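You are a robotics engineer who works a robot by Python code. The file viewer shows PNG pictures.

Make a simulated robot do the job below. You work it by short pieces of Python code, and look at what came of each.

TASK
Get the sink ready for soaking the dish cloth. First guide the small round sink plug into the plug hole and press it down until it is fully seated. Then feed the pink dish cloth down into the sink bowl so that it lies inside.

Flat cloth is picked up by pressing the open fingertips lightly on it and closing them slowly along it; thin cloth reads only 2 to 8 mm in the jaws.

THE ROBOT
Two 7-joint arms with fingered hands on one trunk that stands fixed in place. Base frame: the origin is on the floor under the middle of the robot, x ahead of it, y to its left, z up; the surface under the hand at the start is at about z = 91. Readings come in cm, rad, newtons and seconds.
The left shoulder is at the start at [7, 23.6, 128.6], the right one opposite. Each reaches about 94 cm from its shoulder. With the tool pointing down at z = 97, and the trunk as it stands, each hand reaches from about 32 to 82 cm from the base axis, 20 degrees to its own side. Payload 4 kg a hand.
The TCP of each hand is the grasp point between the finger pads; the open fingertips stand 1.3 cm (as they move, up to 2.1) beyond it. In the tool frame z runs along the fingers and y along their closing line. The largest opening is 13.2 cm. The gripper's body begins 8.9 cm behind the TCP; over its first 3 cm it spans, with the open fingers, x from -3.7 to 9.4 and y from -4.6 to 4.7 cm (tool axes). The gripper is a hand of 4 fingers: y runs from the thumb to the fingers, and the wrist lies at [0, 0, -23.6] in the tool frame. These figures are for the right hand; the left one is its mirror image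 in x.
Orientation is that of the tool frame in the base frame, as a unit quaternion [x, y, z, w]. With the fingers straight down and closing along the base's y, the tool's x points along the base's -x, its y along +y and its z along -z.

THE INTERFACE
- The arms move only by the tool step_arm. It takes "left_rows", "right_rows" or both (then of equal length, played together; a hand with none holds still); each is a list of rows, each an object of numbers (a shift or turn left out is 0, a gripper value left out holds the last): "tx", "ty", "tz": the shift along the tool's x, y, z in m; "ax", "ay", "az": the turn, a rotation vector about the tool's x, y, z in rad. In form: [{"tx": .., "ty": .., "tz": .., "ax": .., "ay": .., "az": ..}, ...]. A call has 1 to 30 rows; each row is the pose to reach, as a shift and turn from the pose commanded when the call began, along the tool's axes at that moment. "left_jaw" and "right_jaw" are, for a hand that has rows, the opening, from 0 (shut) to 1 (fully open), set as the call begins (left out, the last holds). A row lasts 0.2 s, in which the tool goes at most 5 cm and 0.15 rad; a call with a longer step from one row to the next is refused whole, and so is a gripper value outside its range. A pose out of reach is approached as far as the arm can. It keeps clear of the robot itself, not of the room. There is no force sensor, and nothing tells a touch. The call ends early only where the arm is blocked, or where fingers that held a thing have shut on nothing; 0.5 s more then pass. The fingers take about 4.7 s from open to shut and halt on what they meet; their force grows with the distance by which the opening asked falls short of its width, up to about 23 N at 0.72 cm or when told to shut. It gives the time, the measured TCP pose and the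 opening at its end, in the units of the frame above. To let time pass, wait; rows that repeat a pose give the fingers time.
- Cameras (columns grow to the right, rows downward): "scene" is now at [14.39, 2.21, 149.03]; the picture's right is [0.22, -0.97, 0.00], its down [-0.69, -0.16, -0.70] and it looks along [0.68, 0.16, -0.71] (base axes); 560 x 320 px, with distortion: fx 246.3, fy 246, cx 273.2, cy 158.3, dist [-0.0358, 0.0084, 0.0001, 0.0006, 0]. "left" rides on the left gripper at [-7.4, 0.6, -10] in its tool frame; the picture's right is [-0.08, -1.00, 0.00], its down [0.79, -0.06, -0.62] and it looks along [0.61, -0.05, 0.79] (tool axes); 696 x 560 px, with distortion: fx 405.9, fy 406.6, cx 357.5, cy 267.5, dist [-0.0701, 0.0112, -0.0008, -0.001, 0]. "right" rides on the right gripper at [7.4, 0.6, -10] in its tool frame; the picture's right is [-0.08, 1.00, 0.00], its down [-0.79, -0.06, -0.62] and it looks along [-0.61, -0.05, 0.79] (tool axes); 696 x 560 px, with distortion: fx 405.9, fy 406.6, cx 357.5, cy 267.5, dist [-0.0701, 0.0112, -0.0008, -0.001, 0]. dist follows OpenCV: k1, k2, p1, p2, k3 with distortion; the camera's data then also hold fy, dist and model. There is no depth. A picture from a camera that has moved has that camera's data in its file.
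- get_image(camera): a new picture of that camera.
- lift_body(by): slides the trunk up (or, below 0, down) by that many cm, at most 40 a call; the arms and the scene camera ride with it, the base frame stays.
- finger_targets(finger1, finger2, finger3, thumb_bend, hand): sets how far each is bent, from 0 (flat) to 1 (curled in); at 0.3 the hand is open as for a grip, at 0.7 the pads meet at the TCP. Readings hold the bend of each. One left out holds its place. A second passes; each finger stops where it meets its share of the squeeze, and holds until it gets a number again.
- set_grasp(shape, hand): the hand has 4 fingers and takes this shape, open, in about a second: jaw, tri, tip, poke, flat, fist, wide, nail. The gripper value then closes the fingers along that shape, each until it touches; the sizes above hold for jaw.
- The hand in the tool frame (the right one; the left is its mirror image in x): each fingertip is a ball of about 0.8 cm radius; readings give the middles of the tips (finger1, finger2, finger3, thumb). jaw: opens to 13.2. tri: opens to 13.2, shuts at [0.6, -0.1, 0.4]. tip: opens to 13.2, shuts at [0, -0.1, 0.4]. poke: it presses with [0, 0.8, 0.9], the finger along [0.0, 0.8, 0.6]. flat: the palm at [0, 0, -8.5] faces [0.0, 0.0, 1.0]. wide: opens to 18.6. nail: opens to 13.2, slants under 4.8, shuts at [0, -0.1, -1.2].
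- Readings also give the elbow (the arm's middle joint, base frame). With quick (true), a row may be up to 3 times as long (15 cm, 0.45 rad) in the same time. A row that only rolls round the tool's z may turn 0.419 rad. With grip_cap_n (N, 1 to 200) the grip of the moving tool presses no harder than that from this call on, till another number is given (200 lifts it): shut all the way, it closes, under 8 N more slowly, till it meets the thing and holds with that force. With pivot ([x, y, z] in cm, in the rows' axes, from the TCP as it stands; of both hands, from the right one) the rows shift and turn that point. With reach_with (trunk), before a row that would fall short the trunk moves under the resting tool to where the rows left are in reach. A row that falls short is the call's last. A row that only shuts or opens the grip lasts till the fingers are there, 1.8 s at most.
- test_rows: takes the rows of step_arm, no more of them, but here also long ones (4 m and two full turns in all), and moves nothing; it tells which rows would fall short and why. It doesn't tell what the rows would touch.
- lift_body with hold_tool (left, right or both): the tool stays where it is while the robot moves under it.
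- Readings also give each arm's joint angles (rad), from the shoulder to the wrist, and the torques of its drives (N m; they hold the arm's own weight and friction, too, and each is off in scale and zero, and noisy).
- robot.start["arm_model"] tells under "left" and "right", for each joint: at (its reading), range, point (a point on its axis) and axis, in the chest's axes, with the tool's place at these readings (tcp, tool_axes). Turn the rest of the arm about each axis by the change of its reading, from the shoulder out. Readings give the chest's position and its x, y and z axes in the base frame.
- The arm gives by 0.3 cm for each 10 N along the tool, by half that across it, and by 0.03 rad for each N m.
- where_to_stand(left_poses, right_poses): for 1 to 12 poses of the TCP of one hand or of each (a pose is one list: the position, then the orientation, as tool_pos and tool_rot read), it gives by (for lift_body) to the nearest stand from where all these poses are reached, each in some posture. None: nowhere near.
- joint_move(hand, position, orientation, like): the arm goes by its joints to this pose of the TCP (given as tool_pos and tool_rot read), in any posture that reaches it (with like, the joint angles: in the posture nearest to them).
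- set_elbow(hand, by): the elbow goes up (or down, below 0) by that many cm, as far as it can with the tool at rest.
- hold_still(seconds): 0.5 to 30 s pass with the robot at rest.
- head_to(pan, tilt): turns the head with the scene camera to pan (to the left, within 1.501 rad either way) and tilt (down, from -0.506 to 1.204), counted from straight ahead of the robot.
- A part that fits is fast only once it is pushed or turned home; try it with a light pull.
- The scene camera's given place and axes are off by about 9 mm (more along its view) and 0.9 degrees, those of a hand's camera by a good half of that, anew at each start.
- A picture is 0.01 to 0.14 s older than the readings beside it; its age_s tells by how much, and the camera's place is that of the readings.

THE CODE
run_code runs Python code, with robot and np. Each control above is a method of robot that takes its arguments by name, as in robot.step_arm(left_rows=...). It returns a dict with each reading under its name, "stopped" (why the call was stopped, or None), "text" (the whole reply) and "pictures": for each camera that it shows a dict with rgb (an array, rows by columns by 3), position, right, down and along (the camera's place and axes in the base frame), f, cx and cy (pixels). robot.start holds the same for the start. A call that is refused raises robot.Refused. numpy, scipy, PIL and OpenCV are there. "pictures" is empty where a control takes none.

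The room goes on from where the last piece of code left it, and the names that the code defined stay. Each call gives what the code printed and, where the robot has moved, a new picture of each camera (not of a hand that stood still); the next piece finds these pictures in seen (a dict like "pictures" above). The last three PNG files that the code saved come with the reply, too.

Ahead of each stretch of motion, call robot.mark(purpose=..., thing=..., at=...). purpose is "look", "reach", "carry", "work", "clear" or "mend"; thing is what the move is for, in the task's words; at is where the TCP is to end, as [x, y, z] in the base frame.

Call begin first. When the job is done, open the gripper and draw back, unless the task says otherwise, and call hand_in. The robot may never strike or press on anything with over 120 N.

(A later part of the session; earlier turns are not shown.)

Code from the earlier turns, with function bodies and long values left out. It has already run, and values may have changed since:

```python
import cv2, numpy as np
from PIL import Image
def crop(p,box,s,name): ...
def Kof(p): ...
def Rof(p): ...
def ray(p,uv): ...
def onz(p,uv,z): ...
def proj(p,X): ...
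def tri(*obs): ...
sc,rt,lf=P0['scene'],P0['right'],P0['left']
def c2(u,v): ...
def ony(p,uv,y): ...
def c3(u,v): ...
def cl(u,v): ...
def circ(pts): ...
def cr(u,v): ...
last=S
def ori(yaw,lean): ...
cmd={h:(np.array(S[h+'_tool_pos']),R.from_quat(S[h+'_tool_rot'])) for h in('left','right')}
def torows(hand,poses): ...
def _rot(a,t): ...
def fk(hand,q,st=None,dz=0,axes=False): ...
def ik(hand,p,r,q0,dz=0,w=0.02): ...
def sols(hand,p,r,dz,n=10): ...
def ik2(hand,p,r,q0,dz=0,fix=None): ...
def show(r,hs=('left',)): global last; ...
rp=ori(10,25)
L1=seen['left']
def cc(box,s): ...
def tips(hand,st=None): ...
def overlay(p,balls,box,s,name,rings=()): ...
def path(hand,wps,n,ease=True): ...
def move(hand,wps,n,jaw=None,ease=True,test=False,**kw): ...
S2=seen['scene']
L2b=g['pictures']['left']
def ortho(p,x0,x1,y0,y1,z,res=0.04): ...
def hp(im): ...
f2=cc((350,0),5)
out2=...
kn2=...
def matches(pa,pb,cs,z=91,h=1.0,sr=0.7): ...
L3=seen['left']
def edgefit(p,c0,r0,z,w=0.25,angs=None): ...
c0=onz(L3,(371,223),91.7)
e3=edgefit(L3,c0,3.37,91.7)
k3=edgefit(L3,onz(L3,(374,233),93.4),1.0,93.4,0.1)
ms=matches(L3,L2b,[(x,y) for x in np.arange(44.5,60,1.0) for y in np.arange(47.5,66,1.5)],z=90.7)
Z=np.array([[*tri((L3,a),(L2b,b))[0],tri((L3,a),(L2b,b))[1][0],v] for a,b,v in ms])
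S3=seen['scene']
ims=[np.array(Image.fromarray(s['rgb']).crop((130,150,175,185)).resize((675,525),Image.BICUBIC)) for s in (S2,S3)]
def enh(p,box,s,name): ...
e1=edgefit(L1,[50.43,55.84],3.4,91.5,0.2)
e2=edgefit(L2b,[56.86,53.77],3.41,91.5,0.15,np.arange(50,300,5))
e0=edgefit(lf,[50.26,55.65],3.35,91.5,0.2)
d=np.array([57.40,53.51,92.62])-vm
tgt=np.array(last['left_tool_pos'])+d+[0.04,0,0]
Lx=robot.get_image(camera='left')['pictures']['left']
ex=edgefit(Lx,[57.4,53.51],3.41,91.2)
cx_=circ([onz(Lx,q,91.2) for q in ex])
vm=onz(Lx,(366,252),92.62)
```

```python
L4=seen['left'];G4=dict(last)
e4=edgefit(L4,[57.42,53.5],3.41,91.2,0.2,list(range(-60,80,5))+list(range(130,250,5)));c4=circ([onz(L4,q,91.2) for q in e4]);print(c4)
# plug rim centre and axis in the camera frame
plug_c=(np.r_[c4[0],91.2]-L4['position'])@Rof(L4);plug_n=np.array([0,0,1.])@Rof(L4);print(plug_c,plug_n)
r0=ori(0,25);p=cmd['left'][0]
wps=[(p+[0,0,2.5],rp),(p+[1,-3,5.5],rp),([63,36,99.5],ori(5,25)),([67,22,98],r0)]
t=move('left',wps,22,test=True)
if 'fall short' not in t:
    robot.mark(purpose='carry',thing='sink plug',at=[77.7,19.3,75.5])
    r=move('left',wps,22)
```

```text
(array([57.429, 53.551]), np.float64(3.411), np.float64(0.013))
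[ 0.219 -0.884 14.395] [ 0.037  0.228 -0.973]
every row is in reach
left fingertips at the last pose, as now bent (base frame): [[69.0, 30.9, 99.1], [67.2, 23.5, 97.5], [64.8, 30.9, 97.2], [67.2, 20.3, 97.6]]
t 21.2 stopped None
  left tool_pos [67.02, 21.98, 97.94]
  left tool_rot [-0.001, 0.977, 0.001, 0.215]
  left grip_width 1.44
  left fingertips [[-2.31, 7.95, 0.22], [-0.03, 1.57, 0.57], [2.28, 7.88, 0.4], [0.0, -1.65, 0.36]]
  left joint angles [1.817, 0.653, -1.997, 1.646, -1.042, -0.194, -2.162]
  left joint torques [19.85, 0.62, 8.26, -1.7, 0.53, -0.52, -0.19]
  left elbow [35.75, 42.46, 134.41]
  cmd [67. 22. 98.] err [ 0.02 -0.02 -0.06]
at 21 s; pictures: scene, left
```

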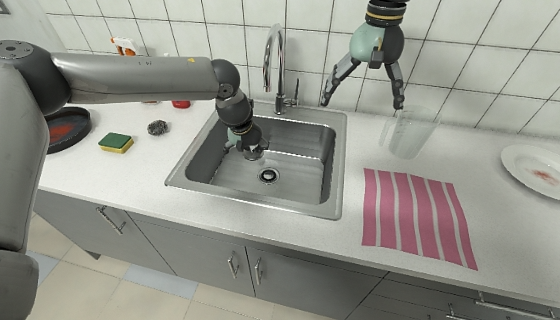

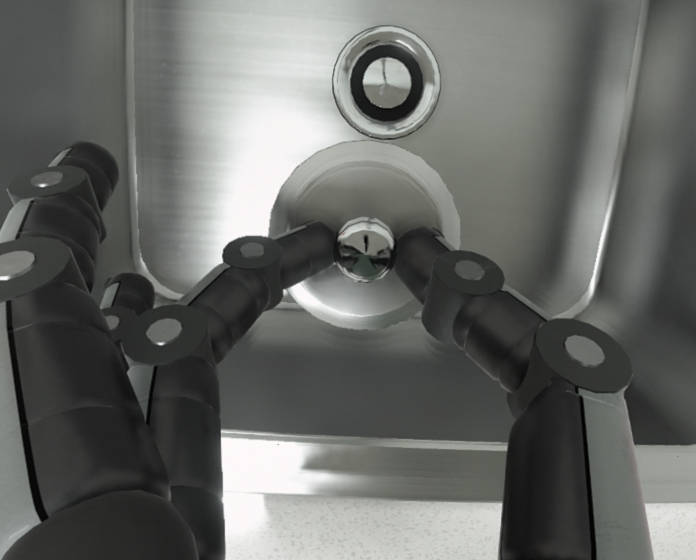

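```python
L5=seen['left'];S5=seen['scene'];R5=robot.get_image(camera='right')['pictures']['right']
print(last['left_bend'])
enh(L5,(320,15,450,145),8,'a.png');enh(R5,(490,92,574,176),12,'b.png')
cL=onz(L5,(386,82),73.5);cR=onz(R5,(531.5,133),73.5);print(cL,cR)
eo5=edgefit(L5,cL,4.75,73.5,0.3);eoR=edgefit(R5,cR,4.6,73.5,0.3)
eb5=edgefit(L5,onz(L5,(386.5,83),73.5),3.1,73.5,0.3);ebR=edgefit(R5,cR,3.03,73.5,0.3)
ei5=edgefit(L5,onz(L5,(386.5,82),73.5),2.1,73.5,0.3);eiR=edgefit(R5,cR+0.15,2.1,73.5,0.3)
for nm,a,b in(('outer',eo5,eoR),('black',eb5,ebR),('inner',ei5,eiR)):
    for z in(72.5,73,73.5,74,74.5,75): print(nm,z,circ([onz(L5,q,z) for q in a]),circ([onz(R5,q,z) for q in b]))
```

```text
[0.25, 0.65, 0.25, 0.65]
[77.193 19.637 73.5  ] [77.77 19.55 73.5 ]
outer 72.5 (array([77.281, 19.594]), np.float64(4.736), np.float64(0.021)) (array([78.119, 19.955]), np.float64(4.468), np.float64(0.067))
outer 73 (array([77.178, 19.633]), np.float64(4.673), np.float64(0.02)) (array([77.928, 19.751]), np.float64(4.43), np.float64(0.066))
outer 73.5 (array([77.075, 19.673]), np.float64(4.61), np.float64(0.02)) (array([77.738, 19.547]), np.float64(4.392), np.float64(0.066))
outer 74 (array([76.972, 19.713]), np.float64(4.547), np.float64(0.02)) (array([77.547, 19.343]), np.float64(4.355), np.float64(0.065))
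outer 74.5 (array([76.869, 19.753]), np.float64(4.484), np.float64(0.02)) (array([77.356, 19.139]), np.float64(4.317), np.float64(0.064))
outer 75 (array([76.766, 19.793]), np.float64(4.422), np.float64(0.019)) (array([77.166, 18.935]), np.float64(4.279), np.float64(0.064))
black 72.5 (array([77.291, 19.482]), np.float64(3.209), np.float64(0.031)) (array([78.392, 20.031]), np.float64(3.07), np.float64(0.027))
black 73 (array([77.187, 19.523]), np.float64(3.167), np.float64(0.031)) (array([78.199, 19.827]), np.float64(3.044), np.float64(0.027))
black 73.5 (array([77.084, 19.564]), np.float64(3.124), np.float64(0.03)) (array([78.006, 19.622]), np.float64(3.018), np.float64(0.026))
black 74 (array([76.981, 19.606]), np.float64(3.081), np.float64(0.03)) (array([77.813, 19.417]), np.float64(2.992), np.float64(0.026))
black 74.5 (array([76.878, 19.647]), np.float64(3.039), np.float64(0.029)) (array([77.62 , 19.213]), np.float64(2.966), np.float64(0.026))
black 75 (array([76.775, 19.688]), np.float64(2.996), np.float64(0.029)) (array([77.427, 19.008]), np.float64(2.94), np.float64(0.026))
inner 72.5 (array([77.35 , 19.493]), np.float64(2.116), np.float64(0.018)) (array([78.503, 20.119]), np.float64(2.075), np.float64(0.025))
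inner 73 (array([77.246, 19.534]), np.float64(2.088), np.float64(0.017)) (array([78.309, 19.913]), np.float64(2.057), np.float64(0.025))
inner 73.5 (array([77.142, 19.575]), np.float64(2.06), np.float64(0.017)) (array([78.115, 19.708]), np.float64(2.04), np.float64(0.024))
inner 74 (array([77.038, 19.616]), np.float64(2.032), np.float64(0.017)) (array([77.921, 19.503]), np.float64(2.022), np.float64(0.024))
inner 74.5 (array([76.934, 19.657]), np.float64(2.004), np.float64(0.017)) (array([77.727, 19.297]), np.float64(2.005), np.float64(0.024))
inner 75 (array([76.83 , 19.698]), np.float64(1.976), np.float64(0.016)) (array([77.533, 19.092]), np.float64(1.987), np.float64(0.024))
at 21 s; pictures: a.png, b.png
```

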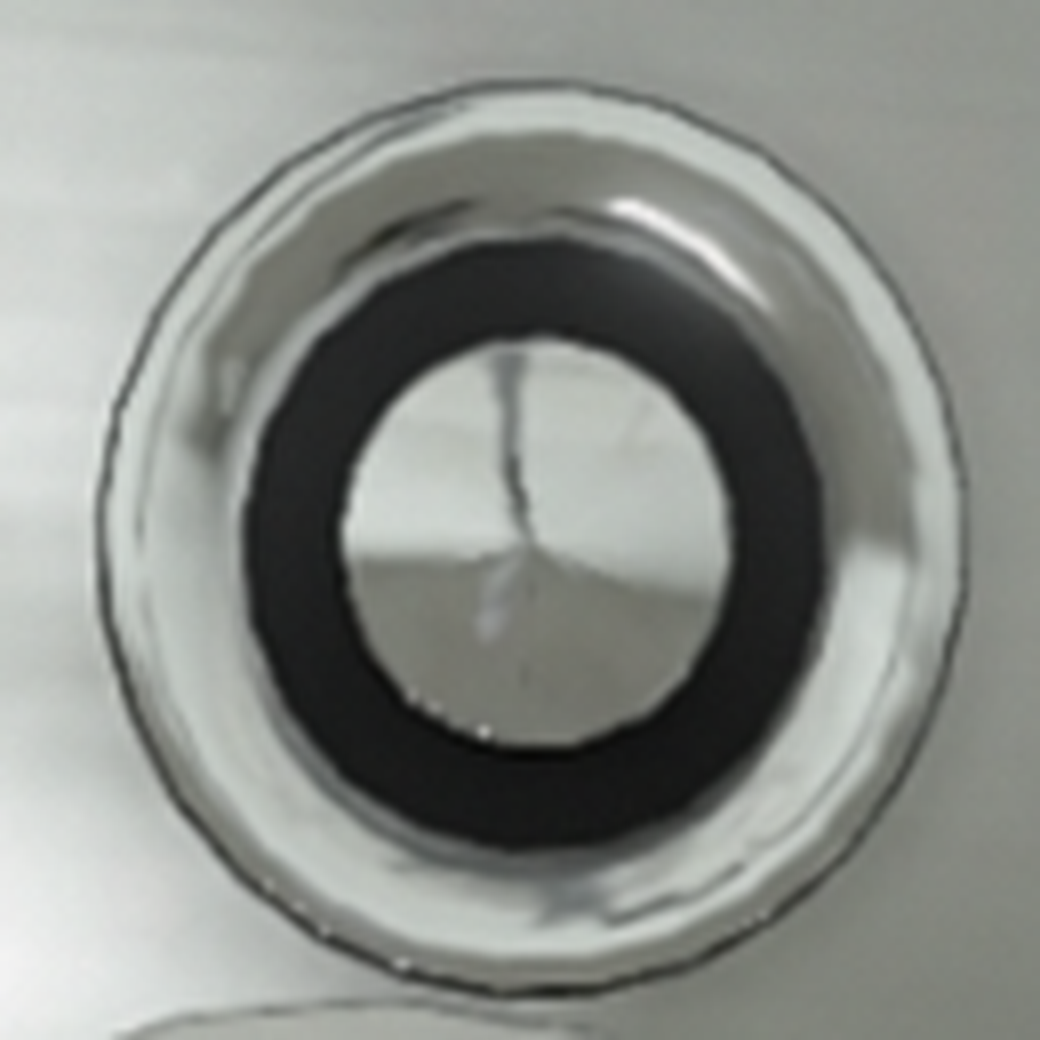

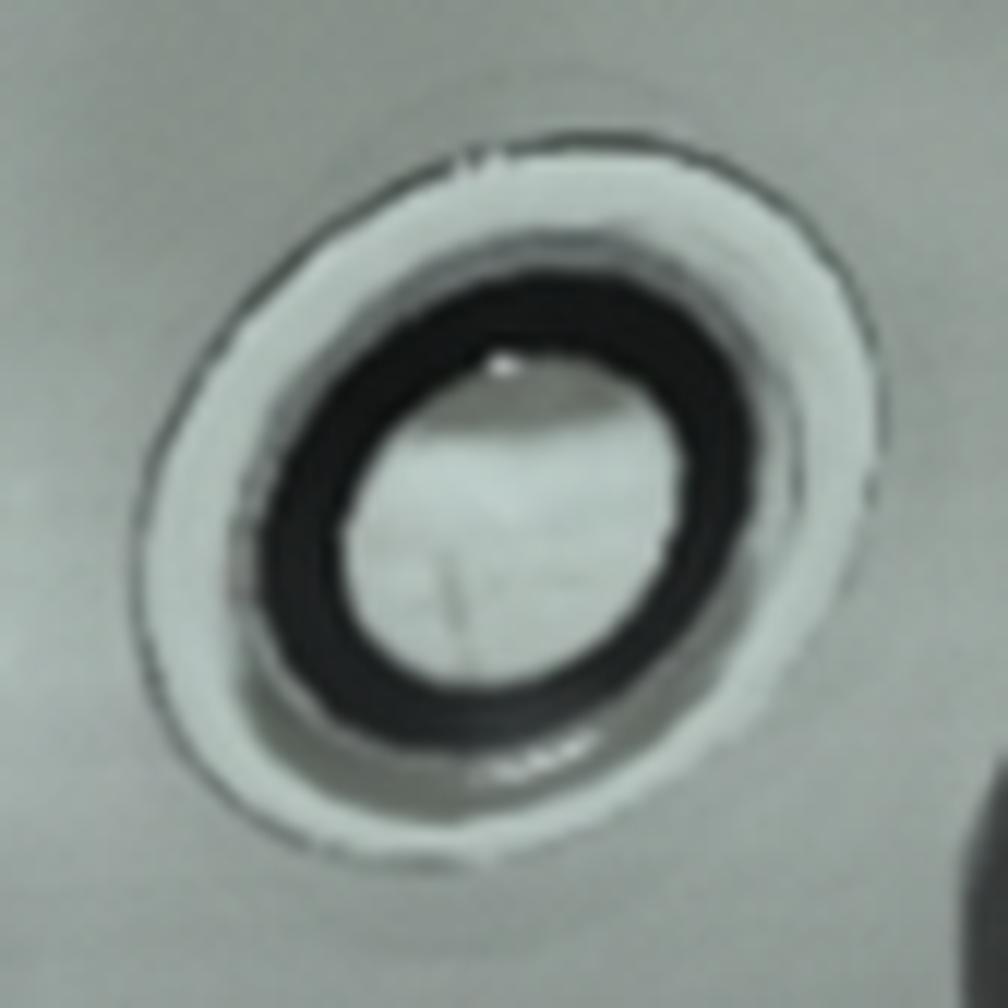

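```python
robot.mark(purpose='carry',thing='sink plug',at=[77.0,19.7,76.0])
r=robot.lift_body(by=-10);show(r,('left','right'))
for h in cmd: cmd[h]=(cmd[h][0]+[0,0,-10],cmd[h][1])
L6=robot.get_image(camera='left')['pictures']['left']
an=np.arange(75,290,5)
eo6=edgefit(L6,[77.05,19.65],4.58,73.8,0.35,an);eb6=edgefit(L6,[77.05,19.6],3.1,73.8,0.35,np.arange(65,300,5));ei6=edgefit(L6,[77.1,19.6],2.05,73.8,0.35,np.arange(50,315,5))
for nm,a,b in(('outer',eo5,eo6),('black',eb5,eb6),('inner',ei5,ei6)):
    for z in(73,73.5,74,74.5,75): print(nm,z,circ([onz(L5,q,z) for q in a]),circ([onz(L6,q,z) for q in b]))
```

```text
t 23.0 stopped None
  left tool_pos [66.88, 21.94, 88.07]
  left tool_rot [-0.001, 0.976, 0.001, 0.216]
  left grip_width 1.44
  left fingertips [[-2.31, 7.95, 0.22], [-0.03, 1.57, 0.57], [2.28, 7.88, 0.4], [0.0, -1.65, 0.36]]
  left joint angles [1.815, 0.653, -1.993, 1.649, -1.044, -0.195, -2.162]
  left joint torques [19.72, -0.74, 8.28, -2.2, 0.58, -0.53, -0.21]
  left elbow [35.96, 42.38, 124.76]
  right tool_pos [62.72, -4.87, 111.83]
  right tool_rot [-0.001, 1.0, -0.001, 0.0]
  right grip_width 13.17
  right fingertips [[2.29, 7.44, 0.48], [0.02, 7.45, 0.49], [-2.31, 7.4, 0.55], [0.03, -7.53, 0.41]]
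  right joint angles [2.251, -0.126, -2.316, 0.878, -1.47, 1.021, 0.784]
  right joint torques [19.34, 5.62, 2.26, -6.1, 0.14, -0.11, 0.02]
  right elbow [34.88, -17.13, 138.59]
outer 73 (array([77.178, 19.633]), np.float64(4.673), np.float64(0.02)) (array([77.263, 19.551]), np.float64(4.716), np.float64(0.022))
outer 73.5 (array([77.075, 19.673]), np.float64(4.61), np.float64(0.02)) (array([77.12 , 19.605]), np.float64(4.63), np.float64(0.021))
outer 74 (array([76.972, 19.713]), np.float64(4.547), np.float64(0.02)) (array([76.976, 19.66 ]), np.float64(4.544), np.float64(0.021))
outer 74.5 (array([76.869, 19.753]), np.float64(4.484), np.float64(0.02)) (array([76.832, 19.714]), np.float64(4.458), np.float64(0.02))
outer 75 (array([76.766, 19.793]), np.float64(4.422), np.float64(0.019)) (array([76.689, 19.769]), np.float64(4.371), np.float64(0.02))
black 73 (array([77.187, 19.523]), np.float64(3.167), np.float64(0.031)) (array([77.389, 19.436]), np.float64(3.261), np.float64(0.025))
black 73.5 (array([77.084, 19.564]), np.float64(3.124), np.float64(0.03)) (array([77.243, 19.493]), np.float64(3.202), np.float64(0.024))
black 74 (array([76.981, 19.606]), np.float64(3.081), np.float64(0.03)) (array([77.097, 19.55 ]), np.float64(3.142), np.float64(0.024))
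black 74.5 (array([76.878, 19.647]), np.float64(3.039), np.float64(0.029)) (array([76.951, 19.607]), np.float64(3.083), np.float64(0.023))
black 75 (array([76.775, 19.688]), np.float64(2.996), np.float64(0.029)) (array([76.805, 19.663]), np.float64(3.023), np.float64(0.023))
inner 73 (array([77.246, 19.534]), np.float64(2.088), np.float64(0.017)) (array([77.392, 19.481]), np.float64(2.11), np.float64(0.01))
inner 73.5 (array([77.142, 19.575]), np.float64(2.06), np.float64(0.017)) (array([77.246, 19.537]), np.float64(2.071), np.float64(0.01))
inner 74 (array([77.038, 19.616]), np.float64(2.032), np.float64(0.017)) (array([77.1  , 19.593]), np.float64(2.033), np.float64(0.01))
inner 74.5 (array([76.934, 19.657]), np.float64(2.004), np.float64(0.017)) (array([76.954, 19.648]), np.float64(1.994), np.float64(0.01))
inner 75 (array([76.83 , 19.698]), np.float64(1.976), np.float64(0.016)) (array([76.808, 19.704]), np.float64(1.955), np.float64(0.01))
at 23 s; pictures: scene, right, left
```

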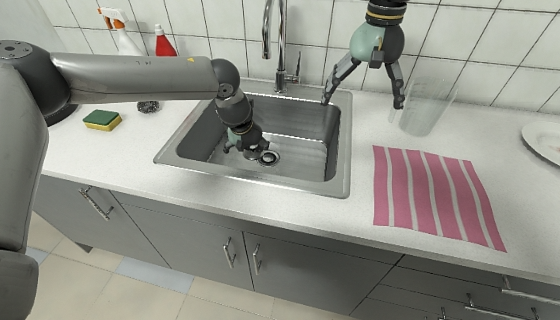

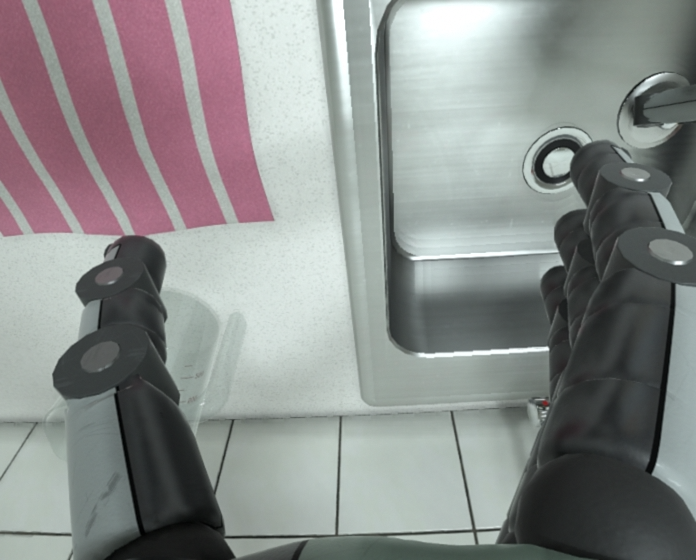

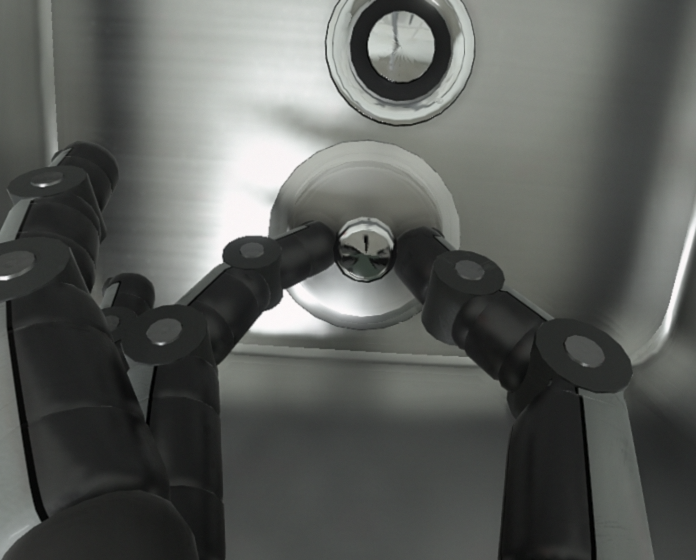

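```python
PA=list(range(-60,80,4))+list(range(130,240,4))
def plugfit(p):
    c=p['position']+Rof(p)@plug_c;e=edgefit(p,c,3.41,c[2],0.25,PA)
    cc_,rr,s=circ([onz(p,q,c[2]) for q in e]);X=np.r_[cc_,c[2]]
    return p['position']+(X-p['position'])*3.411/rr,s
pc,s=plugfit(L6);print(pc,s,pc-last['left_tool_pos'],Rof(L6)@plug_n)
off=pc-np.array(last['left_tool_pos'])
drain=np.array([76.97,19.68,74.0])
tgt=drain+[0,0,2.0]-off
wps=[(tgt+[-1,0.2,3],r0),(tgt,r0)]
t=move('left',wps,12,test=True)
if 'fall short' not in t:
    robot.mark(purpose='carry',thing='sink plug',at=tgt.tolist())
    r=move('left',wps,12)
```

```text
[67.099 21.663 86.105] 0.016 [ 0.219 -0.277 -1.965] [ 0.002 -0.004  1.   ]
every row is in reach
left fingertips at the last pose, as now bent (base frame): [[79.0, 27.8, 78.6], [77.1, 21.5, 77.4], [74.8, 27.8, 76.7], [77.0, 18.2, 77.6]]
t 25.8 stopped None
  left tool_pos [76.76, 19.93, 77.79]
  left tool_rot [-0.001, 0.977, 0.001, 0.215]
  left grip_width 1.44
  left fingertips [[-2.31, 7.95, 0.22], [-0.03, 1.57, 0.57], [2.28, 7.88, 0.4], [0.0, -1.65, 0.36]]
  left joint angles [1.569, 0.354, -2.047, 1.037, -0.833, -0.068, -2.379]
  left joint torques [23.0, 0.81, 5.86, -2.61, 0.69, -0.39, -0.13]
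  left elbow [40.66, 33.04, 117.2]
  cmd [76.751 19.957 77.965] err [ 0.009 -0.027 -0.175]
at 26 s; pictures: scene, left
```

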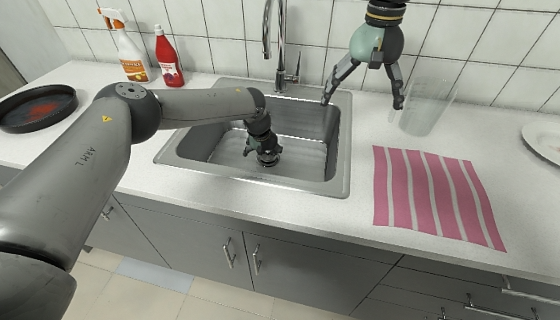

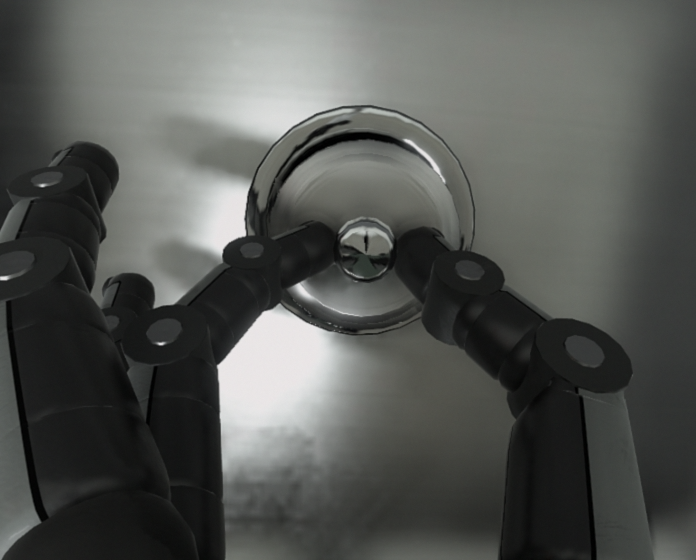

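```python
L7=seen['left']
plug_c=(pc-L6['position'])@Rof(L6)
DA=list(range(-80,84,4))+list(range(140,210,4))
def drainfit(p,c):
    e=edgefit(p,c,4.545,c[2],0.2,DA);cc_,rr,s=circ([onz(p,q,c[2]) for q in e]);X=np.r_[cc_,c[2]]
    return p['position']+(X-p['position'])*4.545/rr,s
dc,s=drainfit(L7,onz(L7,(361,220),74.0));print(dc,s)
dc,s=drainfit(L7,dc);print(dc,s)
pc7=L7['position']+Rof(L7)@plug_c;print(pc7,plugfit(L7),dc-pc7)
overlay(L7,[],(230,90,490,350),4,'a.png',rings=[(dc,4.545),(pc7,3.411)])
R7=robot.get_image(camera='right')['pictures']['right'];enh(R7,(505,105,625,205),8,'b.png')
enh(seen['scene'],(235,120,300,180),14,'c.png')
```

```text
[77.195 19.542 73.893] 0.016
[77.116 19.617 74.104] 0.017
[76.87  19.491 75.877] (array([76.861, 19.533, 76.156]), np.float64(0.068)) [ 0.247  0.125 -1.773]
at 26 s; pictures: a.png, b.png, c.png
```

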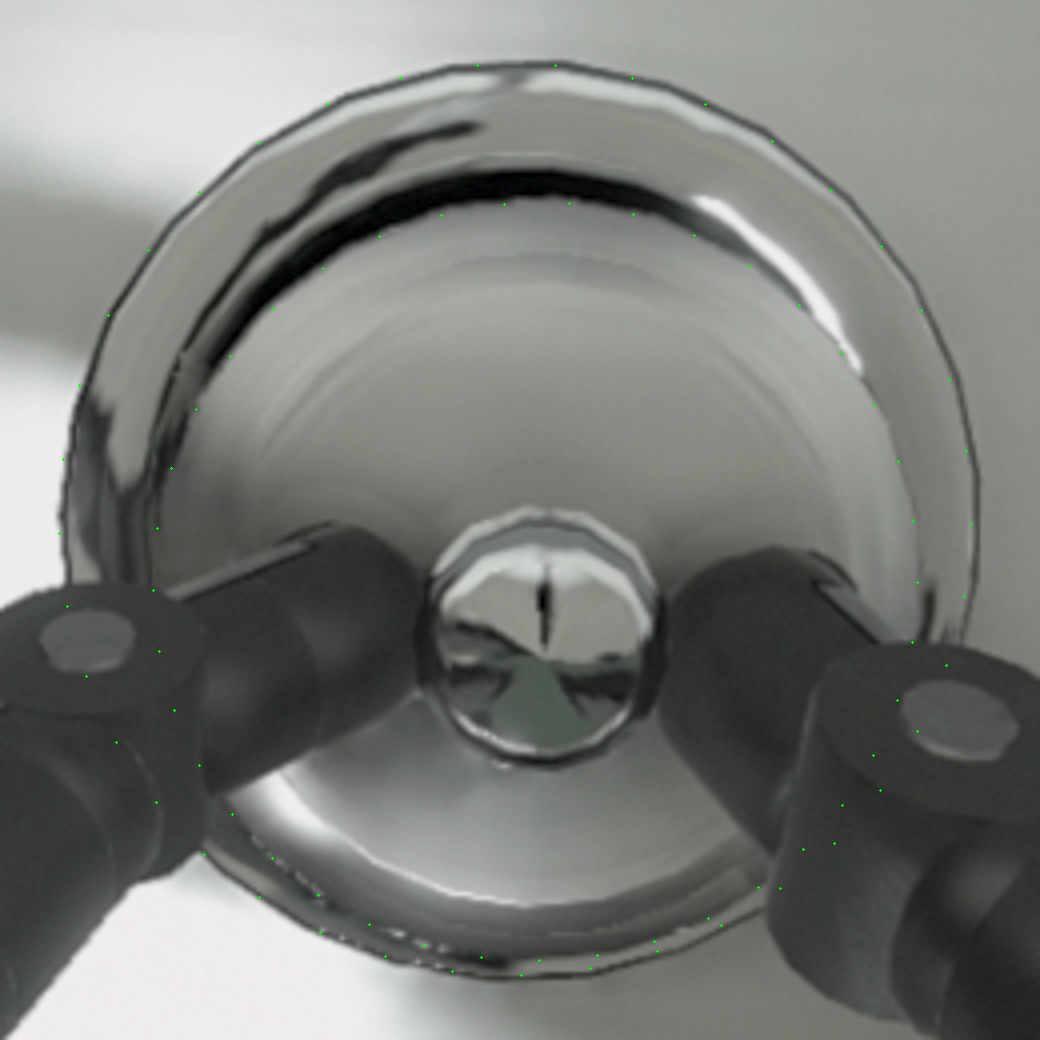

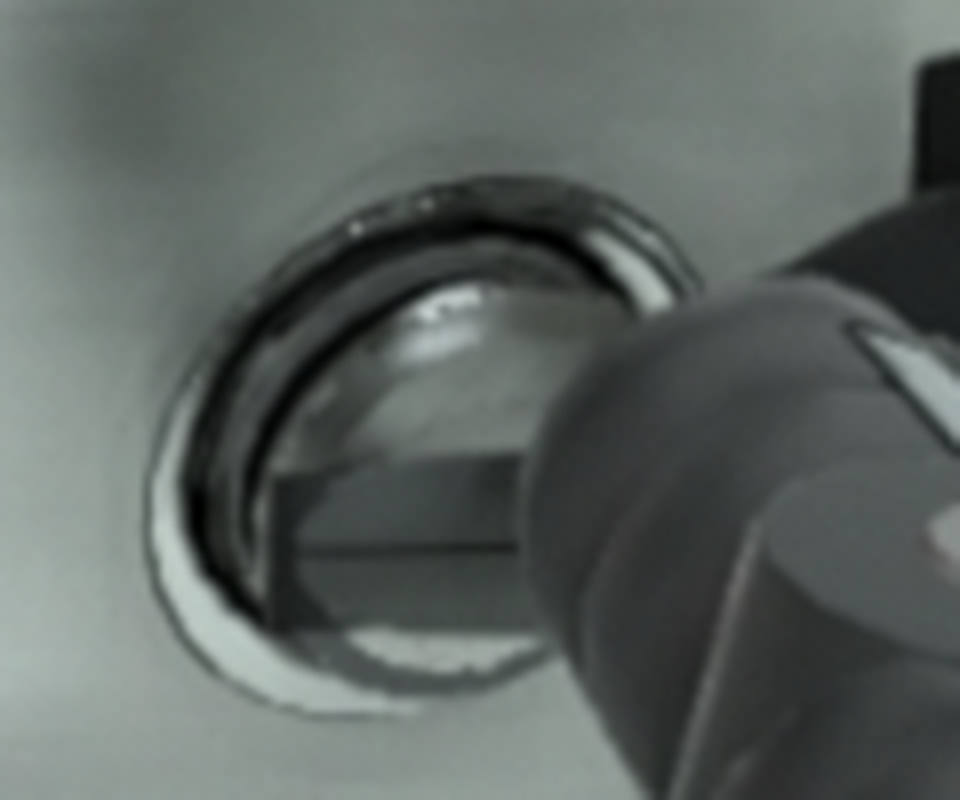

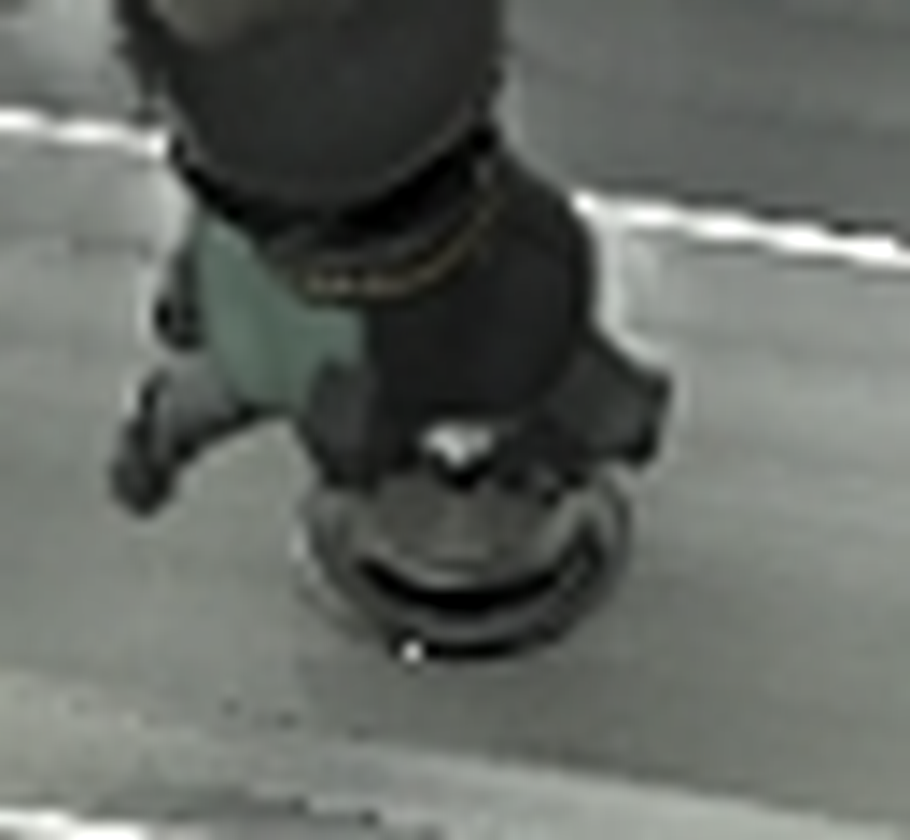

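```python
p=cmd['left'][0];tgt=p+[0.25,0.08,-1.5]
robot.mark(purpose='carry',thing='sink plug',at=tgt.tolist())
hov=dict(last)
r=move('left',[(p+[0.25,0.08,-0.5],r0),(tgt,r0)],5)
L8=robot.get_image(camera='left')['pictures']['left']
def darkfit(p,c,r_,angs,w=0.2):
    g=cv2.GaussianBlur(cv2.cvtColor(p['rgb'],cv2.COLOR_RGB2GRAY).astype(np.float32),(0,0),0.5);pts=[];rs=np.linspace(r_-w,r_+w,61)
    for a in np.radians(angs):
        uv=proj(p,np.c_[c[0]+rs*np.cos(a),c[1]+rs*np.sin(a),0*rs+c[2]]).astype(np.float32)
        v=cv2.remap(g,uv[None,:,0],uv[None,:,1],cv2.INTER_CUBIC)[0];d=np.minimum(v[20:],v[:-20])-v[10:-10];i=d.argmax()+10
        if d.max()>4:pts.append(uv[i])
    pts=np.array(pts)
    for _ in range(3):
        W=np.array([onz(p,q,c[2]) for q in pts]);c2_,rr,s=circ(W);pts=pts[np.abs(np.linalg.norm(W[:,:2]-c2_,axis=1)-rr)<1.7*s+0.01]
    return p['position']+(np.r_[c2_,c[2]]-p['position'])*r_/rr,s
print(darkfit(L7,dc,4.545,DA));d8=darkfit(L8,dc,4.545,DA);print(d8,L8['position']+Rof(L8)@plug_c,plugfit(L8),tips('left'))
overlay(L8,[],(225,90,505,370),4,'a.png',rings=[(d8[0],4.545),(L8['position']+Rof(L8)@plug_c,3.411)])
```

```text
t 27.0 stopped None
  left tool_pos [77.08, 20.07, 76.47]
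  left tool_rot [-0.001, 0.977, 0.001, 0.215]
  left grip_width 1.53
  left fingertips [[-2.34, 8.07, 0.21], [-0.03, 1.57, 0.57], [2.36, 8.1, 0.25], [0.02, -1.87, 0.46]]
  left joint angles [1.541, 0.335, -2.056, 0.991, -0.808, -0.059, -2.393]
  left joint torques [23.51, 0.97, 5.8, -2.47, 0.67, -0.57, -0.13]
  left elbow [40.78, 32.52, 116.27]
  cmd [77.001 20.037 76.465] err [0.079 0.033 0.005]
(array([77.103, 19.548, 74.119]), np.float64(0.015))
(array([77.039, 19.545, 73.94 ]), np.float64(0.012)) [77.19  19.564 74.303] (array([77.27 , 19.59 , 74.439]), np.float64(0.022)) [[79.273 28.144 77.274]
 [77.343 21.641 75.968]
 [75.024 28.167 75.265]
 [77.259 18.201 76.041]]
at 27 s; pictures: scene, left, a.png
```

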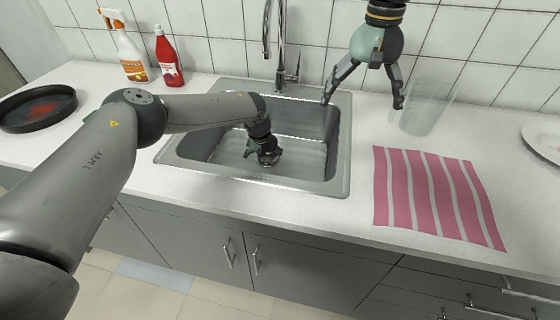

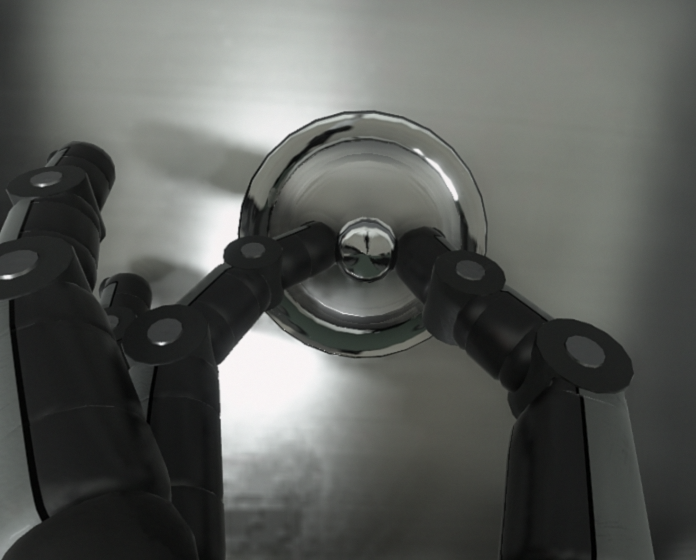

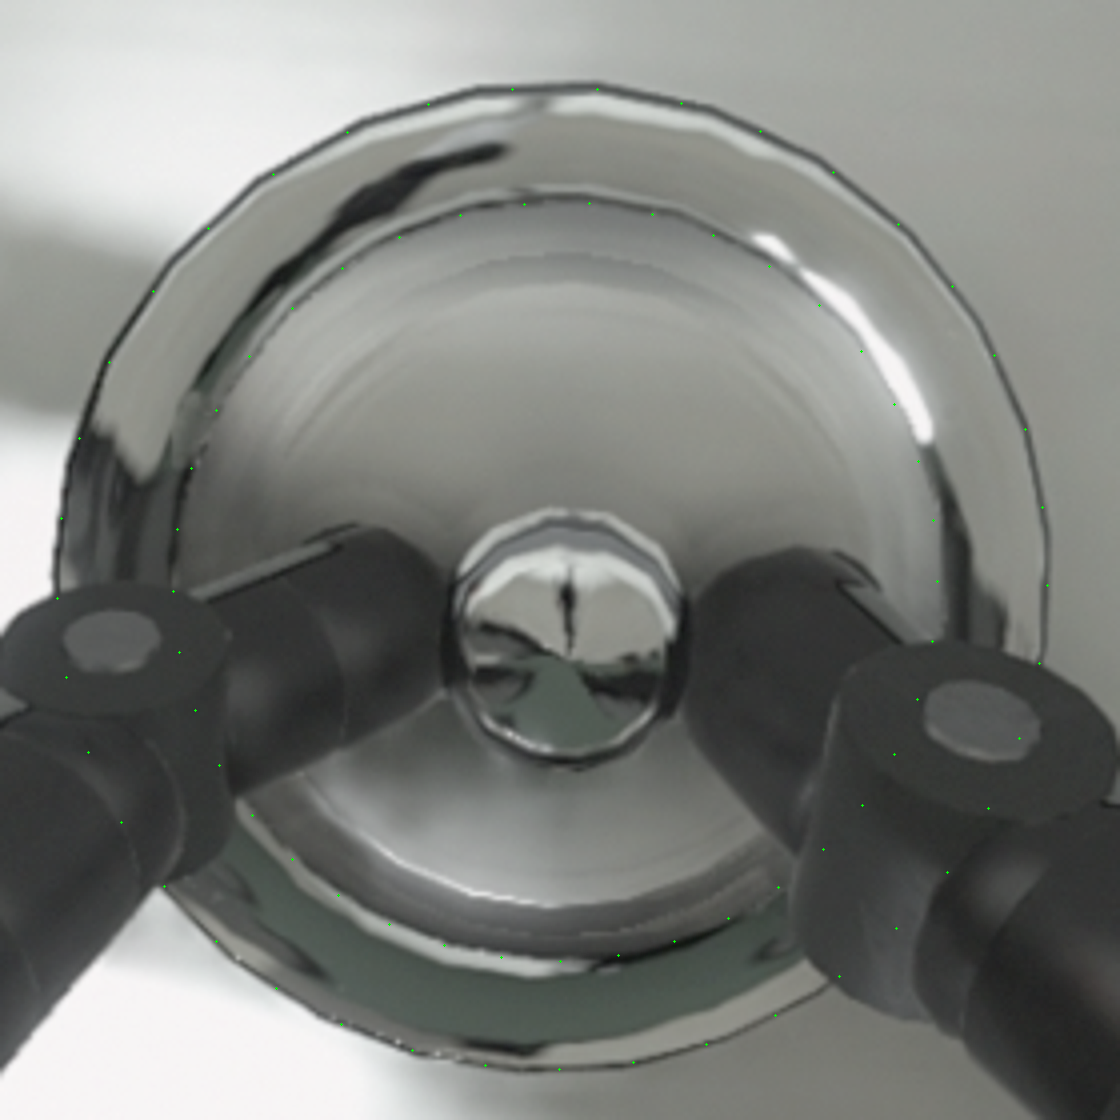

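```python
def force(hand,st,ref):
    P,A=fk(hand,st[hand+'_joint angles'],st,axes=True);J=np.array([np.cross(A[i],(P[-1]-P[i])/100) for i in range(7)])
    dt=np.array(st[hand+'_joint torques'])-ref[hand+'_joint torques'];w=np.array([1,1,1.5,2,5,5,5.])
    return np.linalg.lstsq(J*w[:,None],dt*w,rcond=None)[0].round(1)
def meas(name=None):
    p=robot.get_image(camera='left')['pictures']['left']
    d,s=darkfit(p,np.array([77.05,19.55,74.0]),4.545,DA,0.35);d,s=darkfit(p,d,4.545,DA)
    pl,s2=plugfit(p);k=edgefit(p,pl+[0,0,1.65],1.03,pl[2]+1.65,0.12);kc=circ([onz(p,q,pl[2]+1.65) for q in k])
    print('cam over flange',p['position']-d,s,'plug-flange',pl-d,s2,'knob',kc[0]-d[:2],kc[1],'F',force('left',last,hov))
    if name: overlay(p,[],(225,90,505,390),3,name)
    return p
meas()
p=cmd['left'][0];tgt=p+[-0.17,-0.02,-0.5]
robot.mark(purpose='work',thing='sink plug',at=tgt.tolist())
r=move('left',[(p+[-0.17,-0.02,-0.1],r0),(tgt,r0)],4)
L9=meas('a.png')
```

```text
cam over flange [ 2.449  0.871 14.638] 0.014 plug-flange [0.228 0.057 0.519] 0.026 knob [0.19 0.06] 0.98 F [-0.1  0.3  0.6]
t 28.3 stopped None
  left tool_pos [76.97, 19.83, 76.27]
  left tool_rot [-0.002, 0.976, 0.001, 0.217]
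  left grip_width 1.54
  left fingertips [[-2.33, 7.88, 0.26], [-0.03, 1.6, 0.45], [2.29, 7.85, 0.25], [0.01, -1.74, 0.34]]
  left joint angles [1.536, 0.337, -2.056, 0.995, -0.801, -0.065, -2.391]
  left joint torques [19.91, 0.53, 5.06, -1.03, 0.35, 0.15, -0.15]
  left elbow [40.4, 32.47, 116.24]
  cmd [76.831 20.017 75.965] err [ 0.139 -0.187  0.305]
cam over flange [ 2.224  0.859 14.375] 0.011 plug-flange [ 0.09  -0.05   0.319] 0.042 knob [ 0.009 -0.031] 0.995 F [-1.  -1.1 -3.9]
at 28 s; pictures: scene, a.png
```

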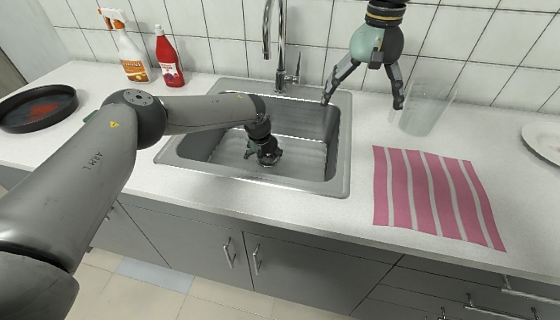

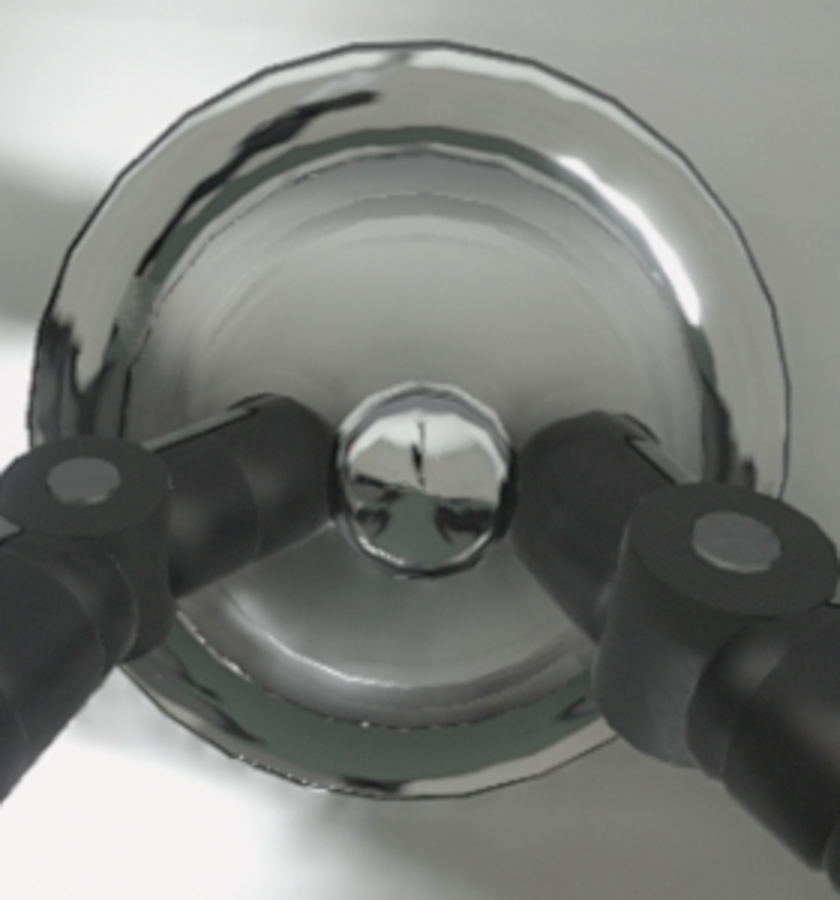

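```python
p=cmd['left'][0];tgt=p+[0,0,-0.7]
robot.mark(purpose='work',thing='sink plug',at=tgt.tolist())
r=move('left',[(tgt,r0)],5)
L10=meas('a.png');print(tips('left'))
Image.fromarray(L10['rgb']).save('b.png')
```

```text
t 29.5 stopped None
  left tool_pos [77.01, 19.98, 76.17]
  left tool_rot [-0.002, 0.976, -0.002, 0.219]
  left grip_width 1.79
  left fingertips [[-2.31, 7.82, 0.19], [-0.03, 1.6, 0.45], [2.28, 7.83, 0.31], [0.01, -1.74, 0.34]]
  left joint angles [1.531, 0.335, -2.056, 0.986, -0.792, -0.063, -2.395]
  left joint torques [13.41, 0.97, 1.23, -0.26, -0.14, 0.25, -0.23]
  left elbow [40.68, 32.38, 115.99]
  cmd [76.831 20.017 75.265] err [ 0.179 -0.037  0.905]
cam over flange [ 2.192  0.834 14.313] 0.012 plug-flange [ 0.089 -0.054  0.386] 0.047 knob [ 0.038 -0.015] 0.979 F [  3.3  -0.5 -16.8]
[[79.156 27.81  76.948]
 [77.225 21.579 75.768]
 [75.057 27.798 74.878]
 [77.151 18.239 75.867]]
at 30 s; pictures: scene, a.png, b.png
```

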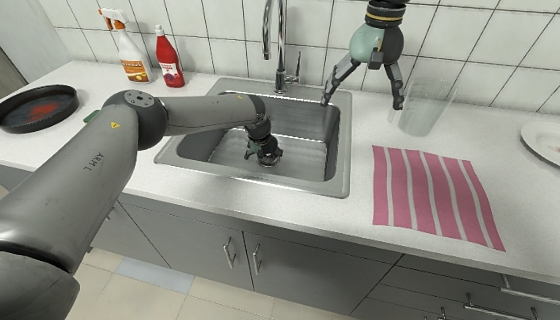

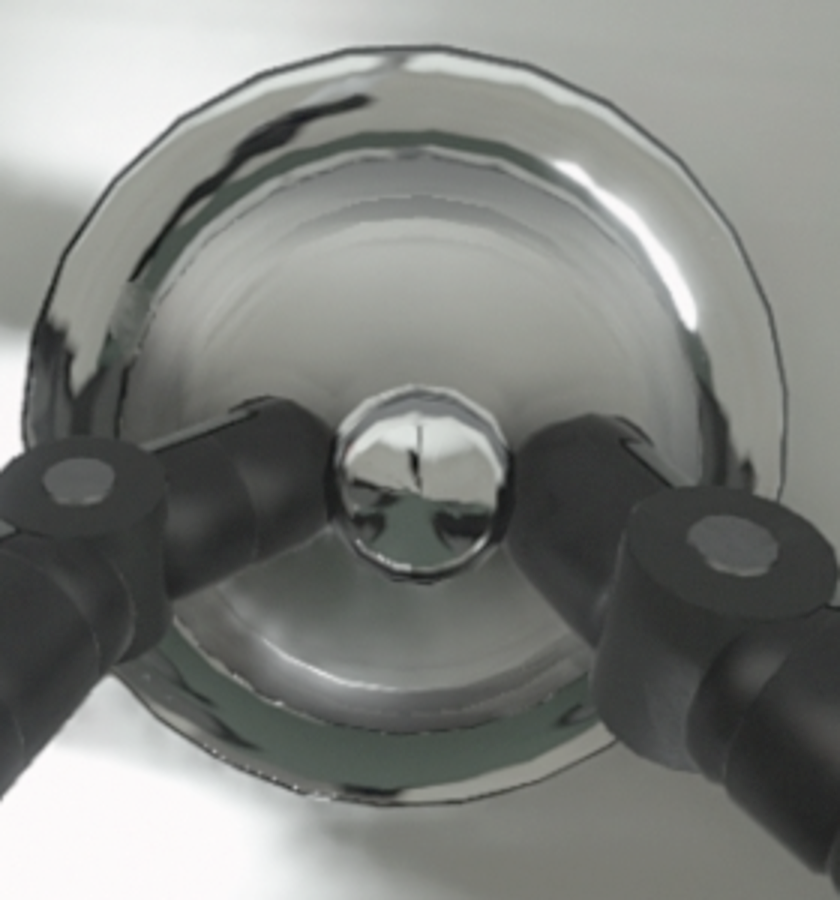

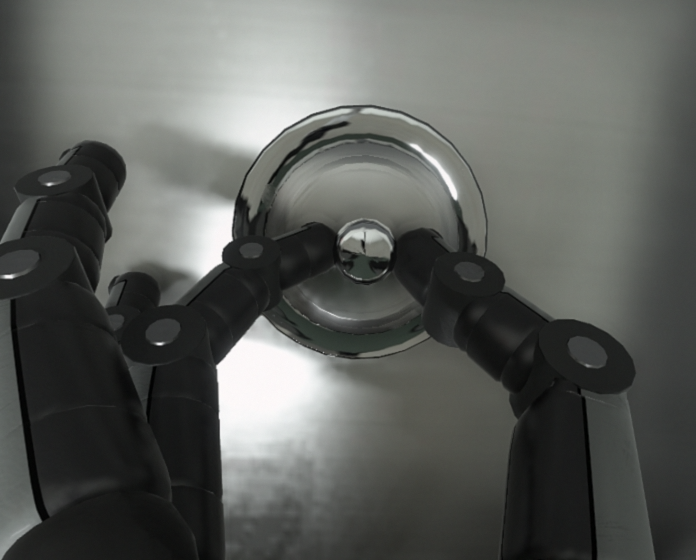

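```python
p=cmd['left'][0];tgt=p+[0.05,0,-0.55]
robot.mark(purpose='work',thing='sink plug',at=tgt.tolist())
r=move('left',[(tgt,r0)],4)
L11=meas('a.png');print(tips('left'))
deep=last['left_tool_pos'][2]
if deep>75.85:
    tgt=np.array([76.85,20.0,76.45])
    robot.mark(purpose='work',thing='sink plug',at=tgt.tolist())
    r=move('left',[(tgt,r0)],6)
    L12=meas('b.png')
```

```text
t 30.6 stopped None
  left tool_pos [77.03, 19.95, 76.13]
  left tool_rot [-0.003, 0.975, -0.003, 0.221]
  left grip_width 1.92
  left fingertips [[-2.31, 7.82, 0.19], [0.0, 1.59, 0.39], [2.28, 7.83, 0.31], [0.03, -1.69, 0.2]]
  left joint angles [1.525, 0.332, -2.056, 0.976, -0.787, -0.059, -2.398]
  left joint torques [8.69, 0.06, -0.36, -0.55, -0.41, 0.6, -0.18]
  left elbow [40.64, 32.07, 115.56]
  cmd [76.881 20.017 74.715] err [ 0.149 -0.067  1.415]
cam over flange [ 2.183  0.795 14.281] 0.012 plug-flange [ 0.083 -0.046  0.502] 0.034 knob [ 0.062 -0.016] 0.968 F [  6.   -0.7 -25. ]
[[79.161 27.785 76.898]
 [77.191 21.538 75.767]
 [75.071 27.762 74.811]
 [77.097 18.259 75.949]]
t 32.3 stopped None
  left tool_pos [76.9, 19.96, 76.42]
  left tool_rot [-0.002, 0.976, 0.002, 0.216]
  left grip_width 1.6
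  left fingertips [[-2.29, 7.82, 0.4], [0.0, 1.64, 0.56], [2.37, 7.77, 0.43], [-0.02, -1.71, 0.3]]
  left joint angles [1.543, 0.34, -2.054, 1.004, -0.81, -0.065, -2.389]
  left joint torques [22.98, 0.69, 5.33, -2.62, 0.58, -0.36, -0.1]
  left elbow [40.43, 32.46, 116.68]
  cmd [76.85 20.   76.45] err [ 0.05 -0.04 -0.03]
cam over flange [ 2.234  0.892 14.632] 0.014 plug-flange [-0.008 -0.025  0.439] 0.041 knob [-0.072  0.025] 0.996 F [-0.2  0.2 -0.3]
at 32 s; pictures: scene, left, a.png, b.png
```

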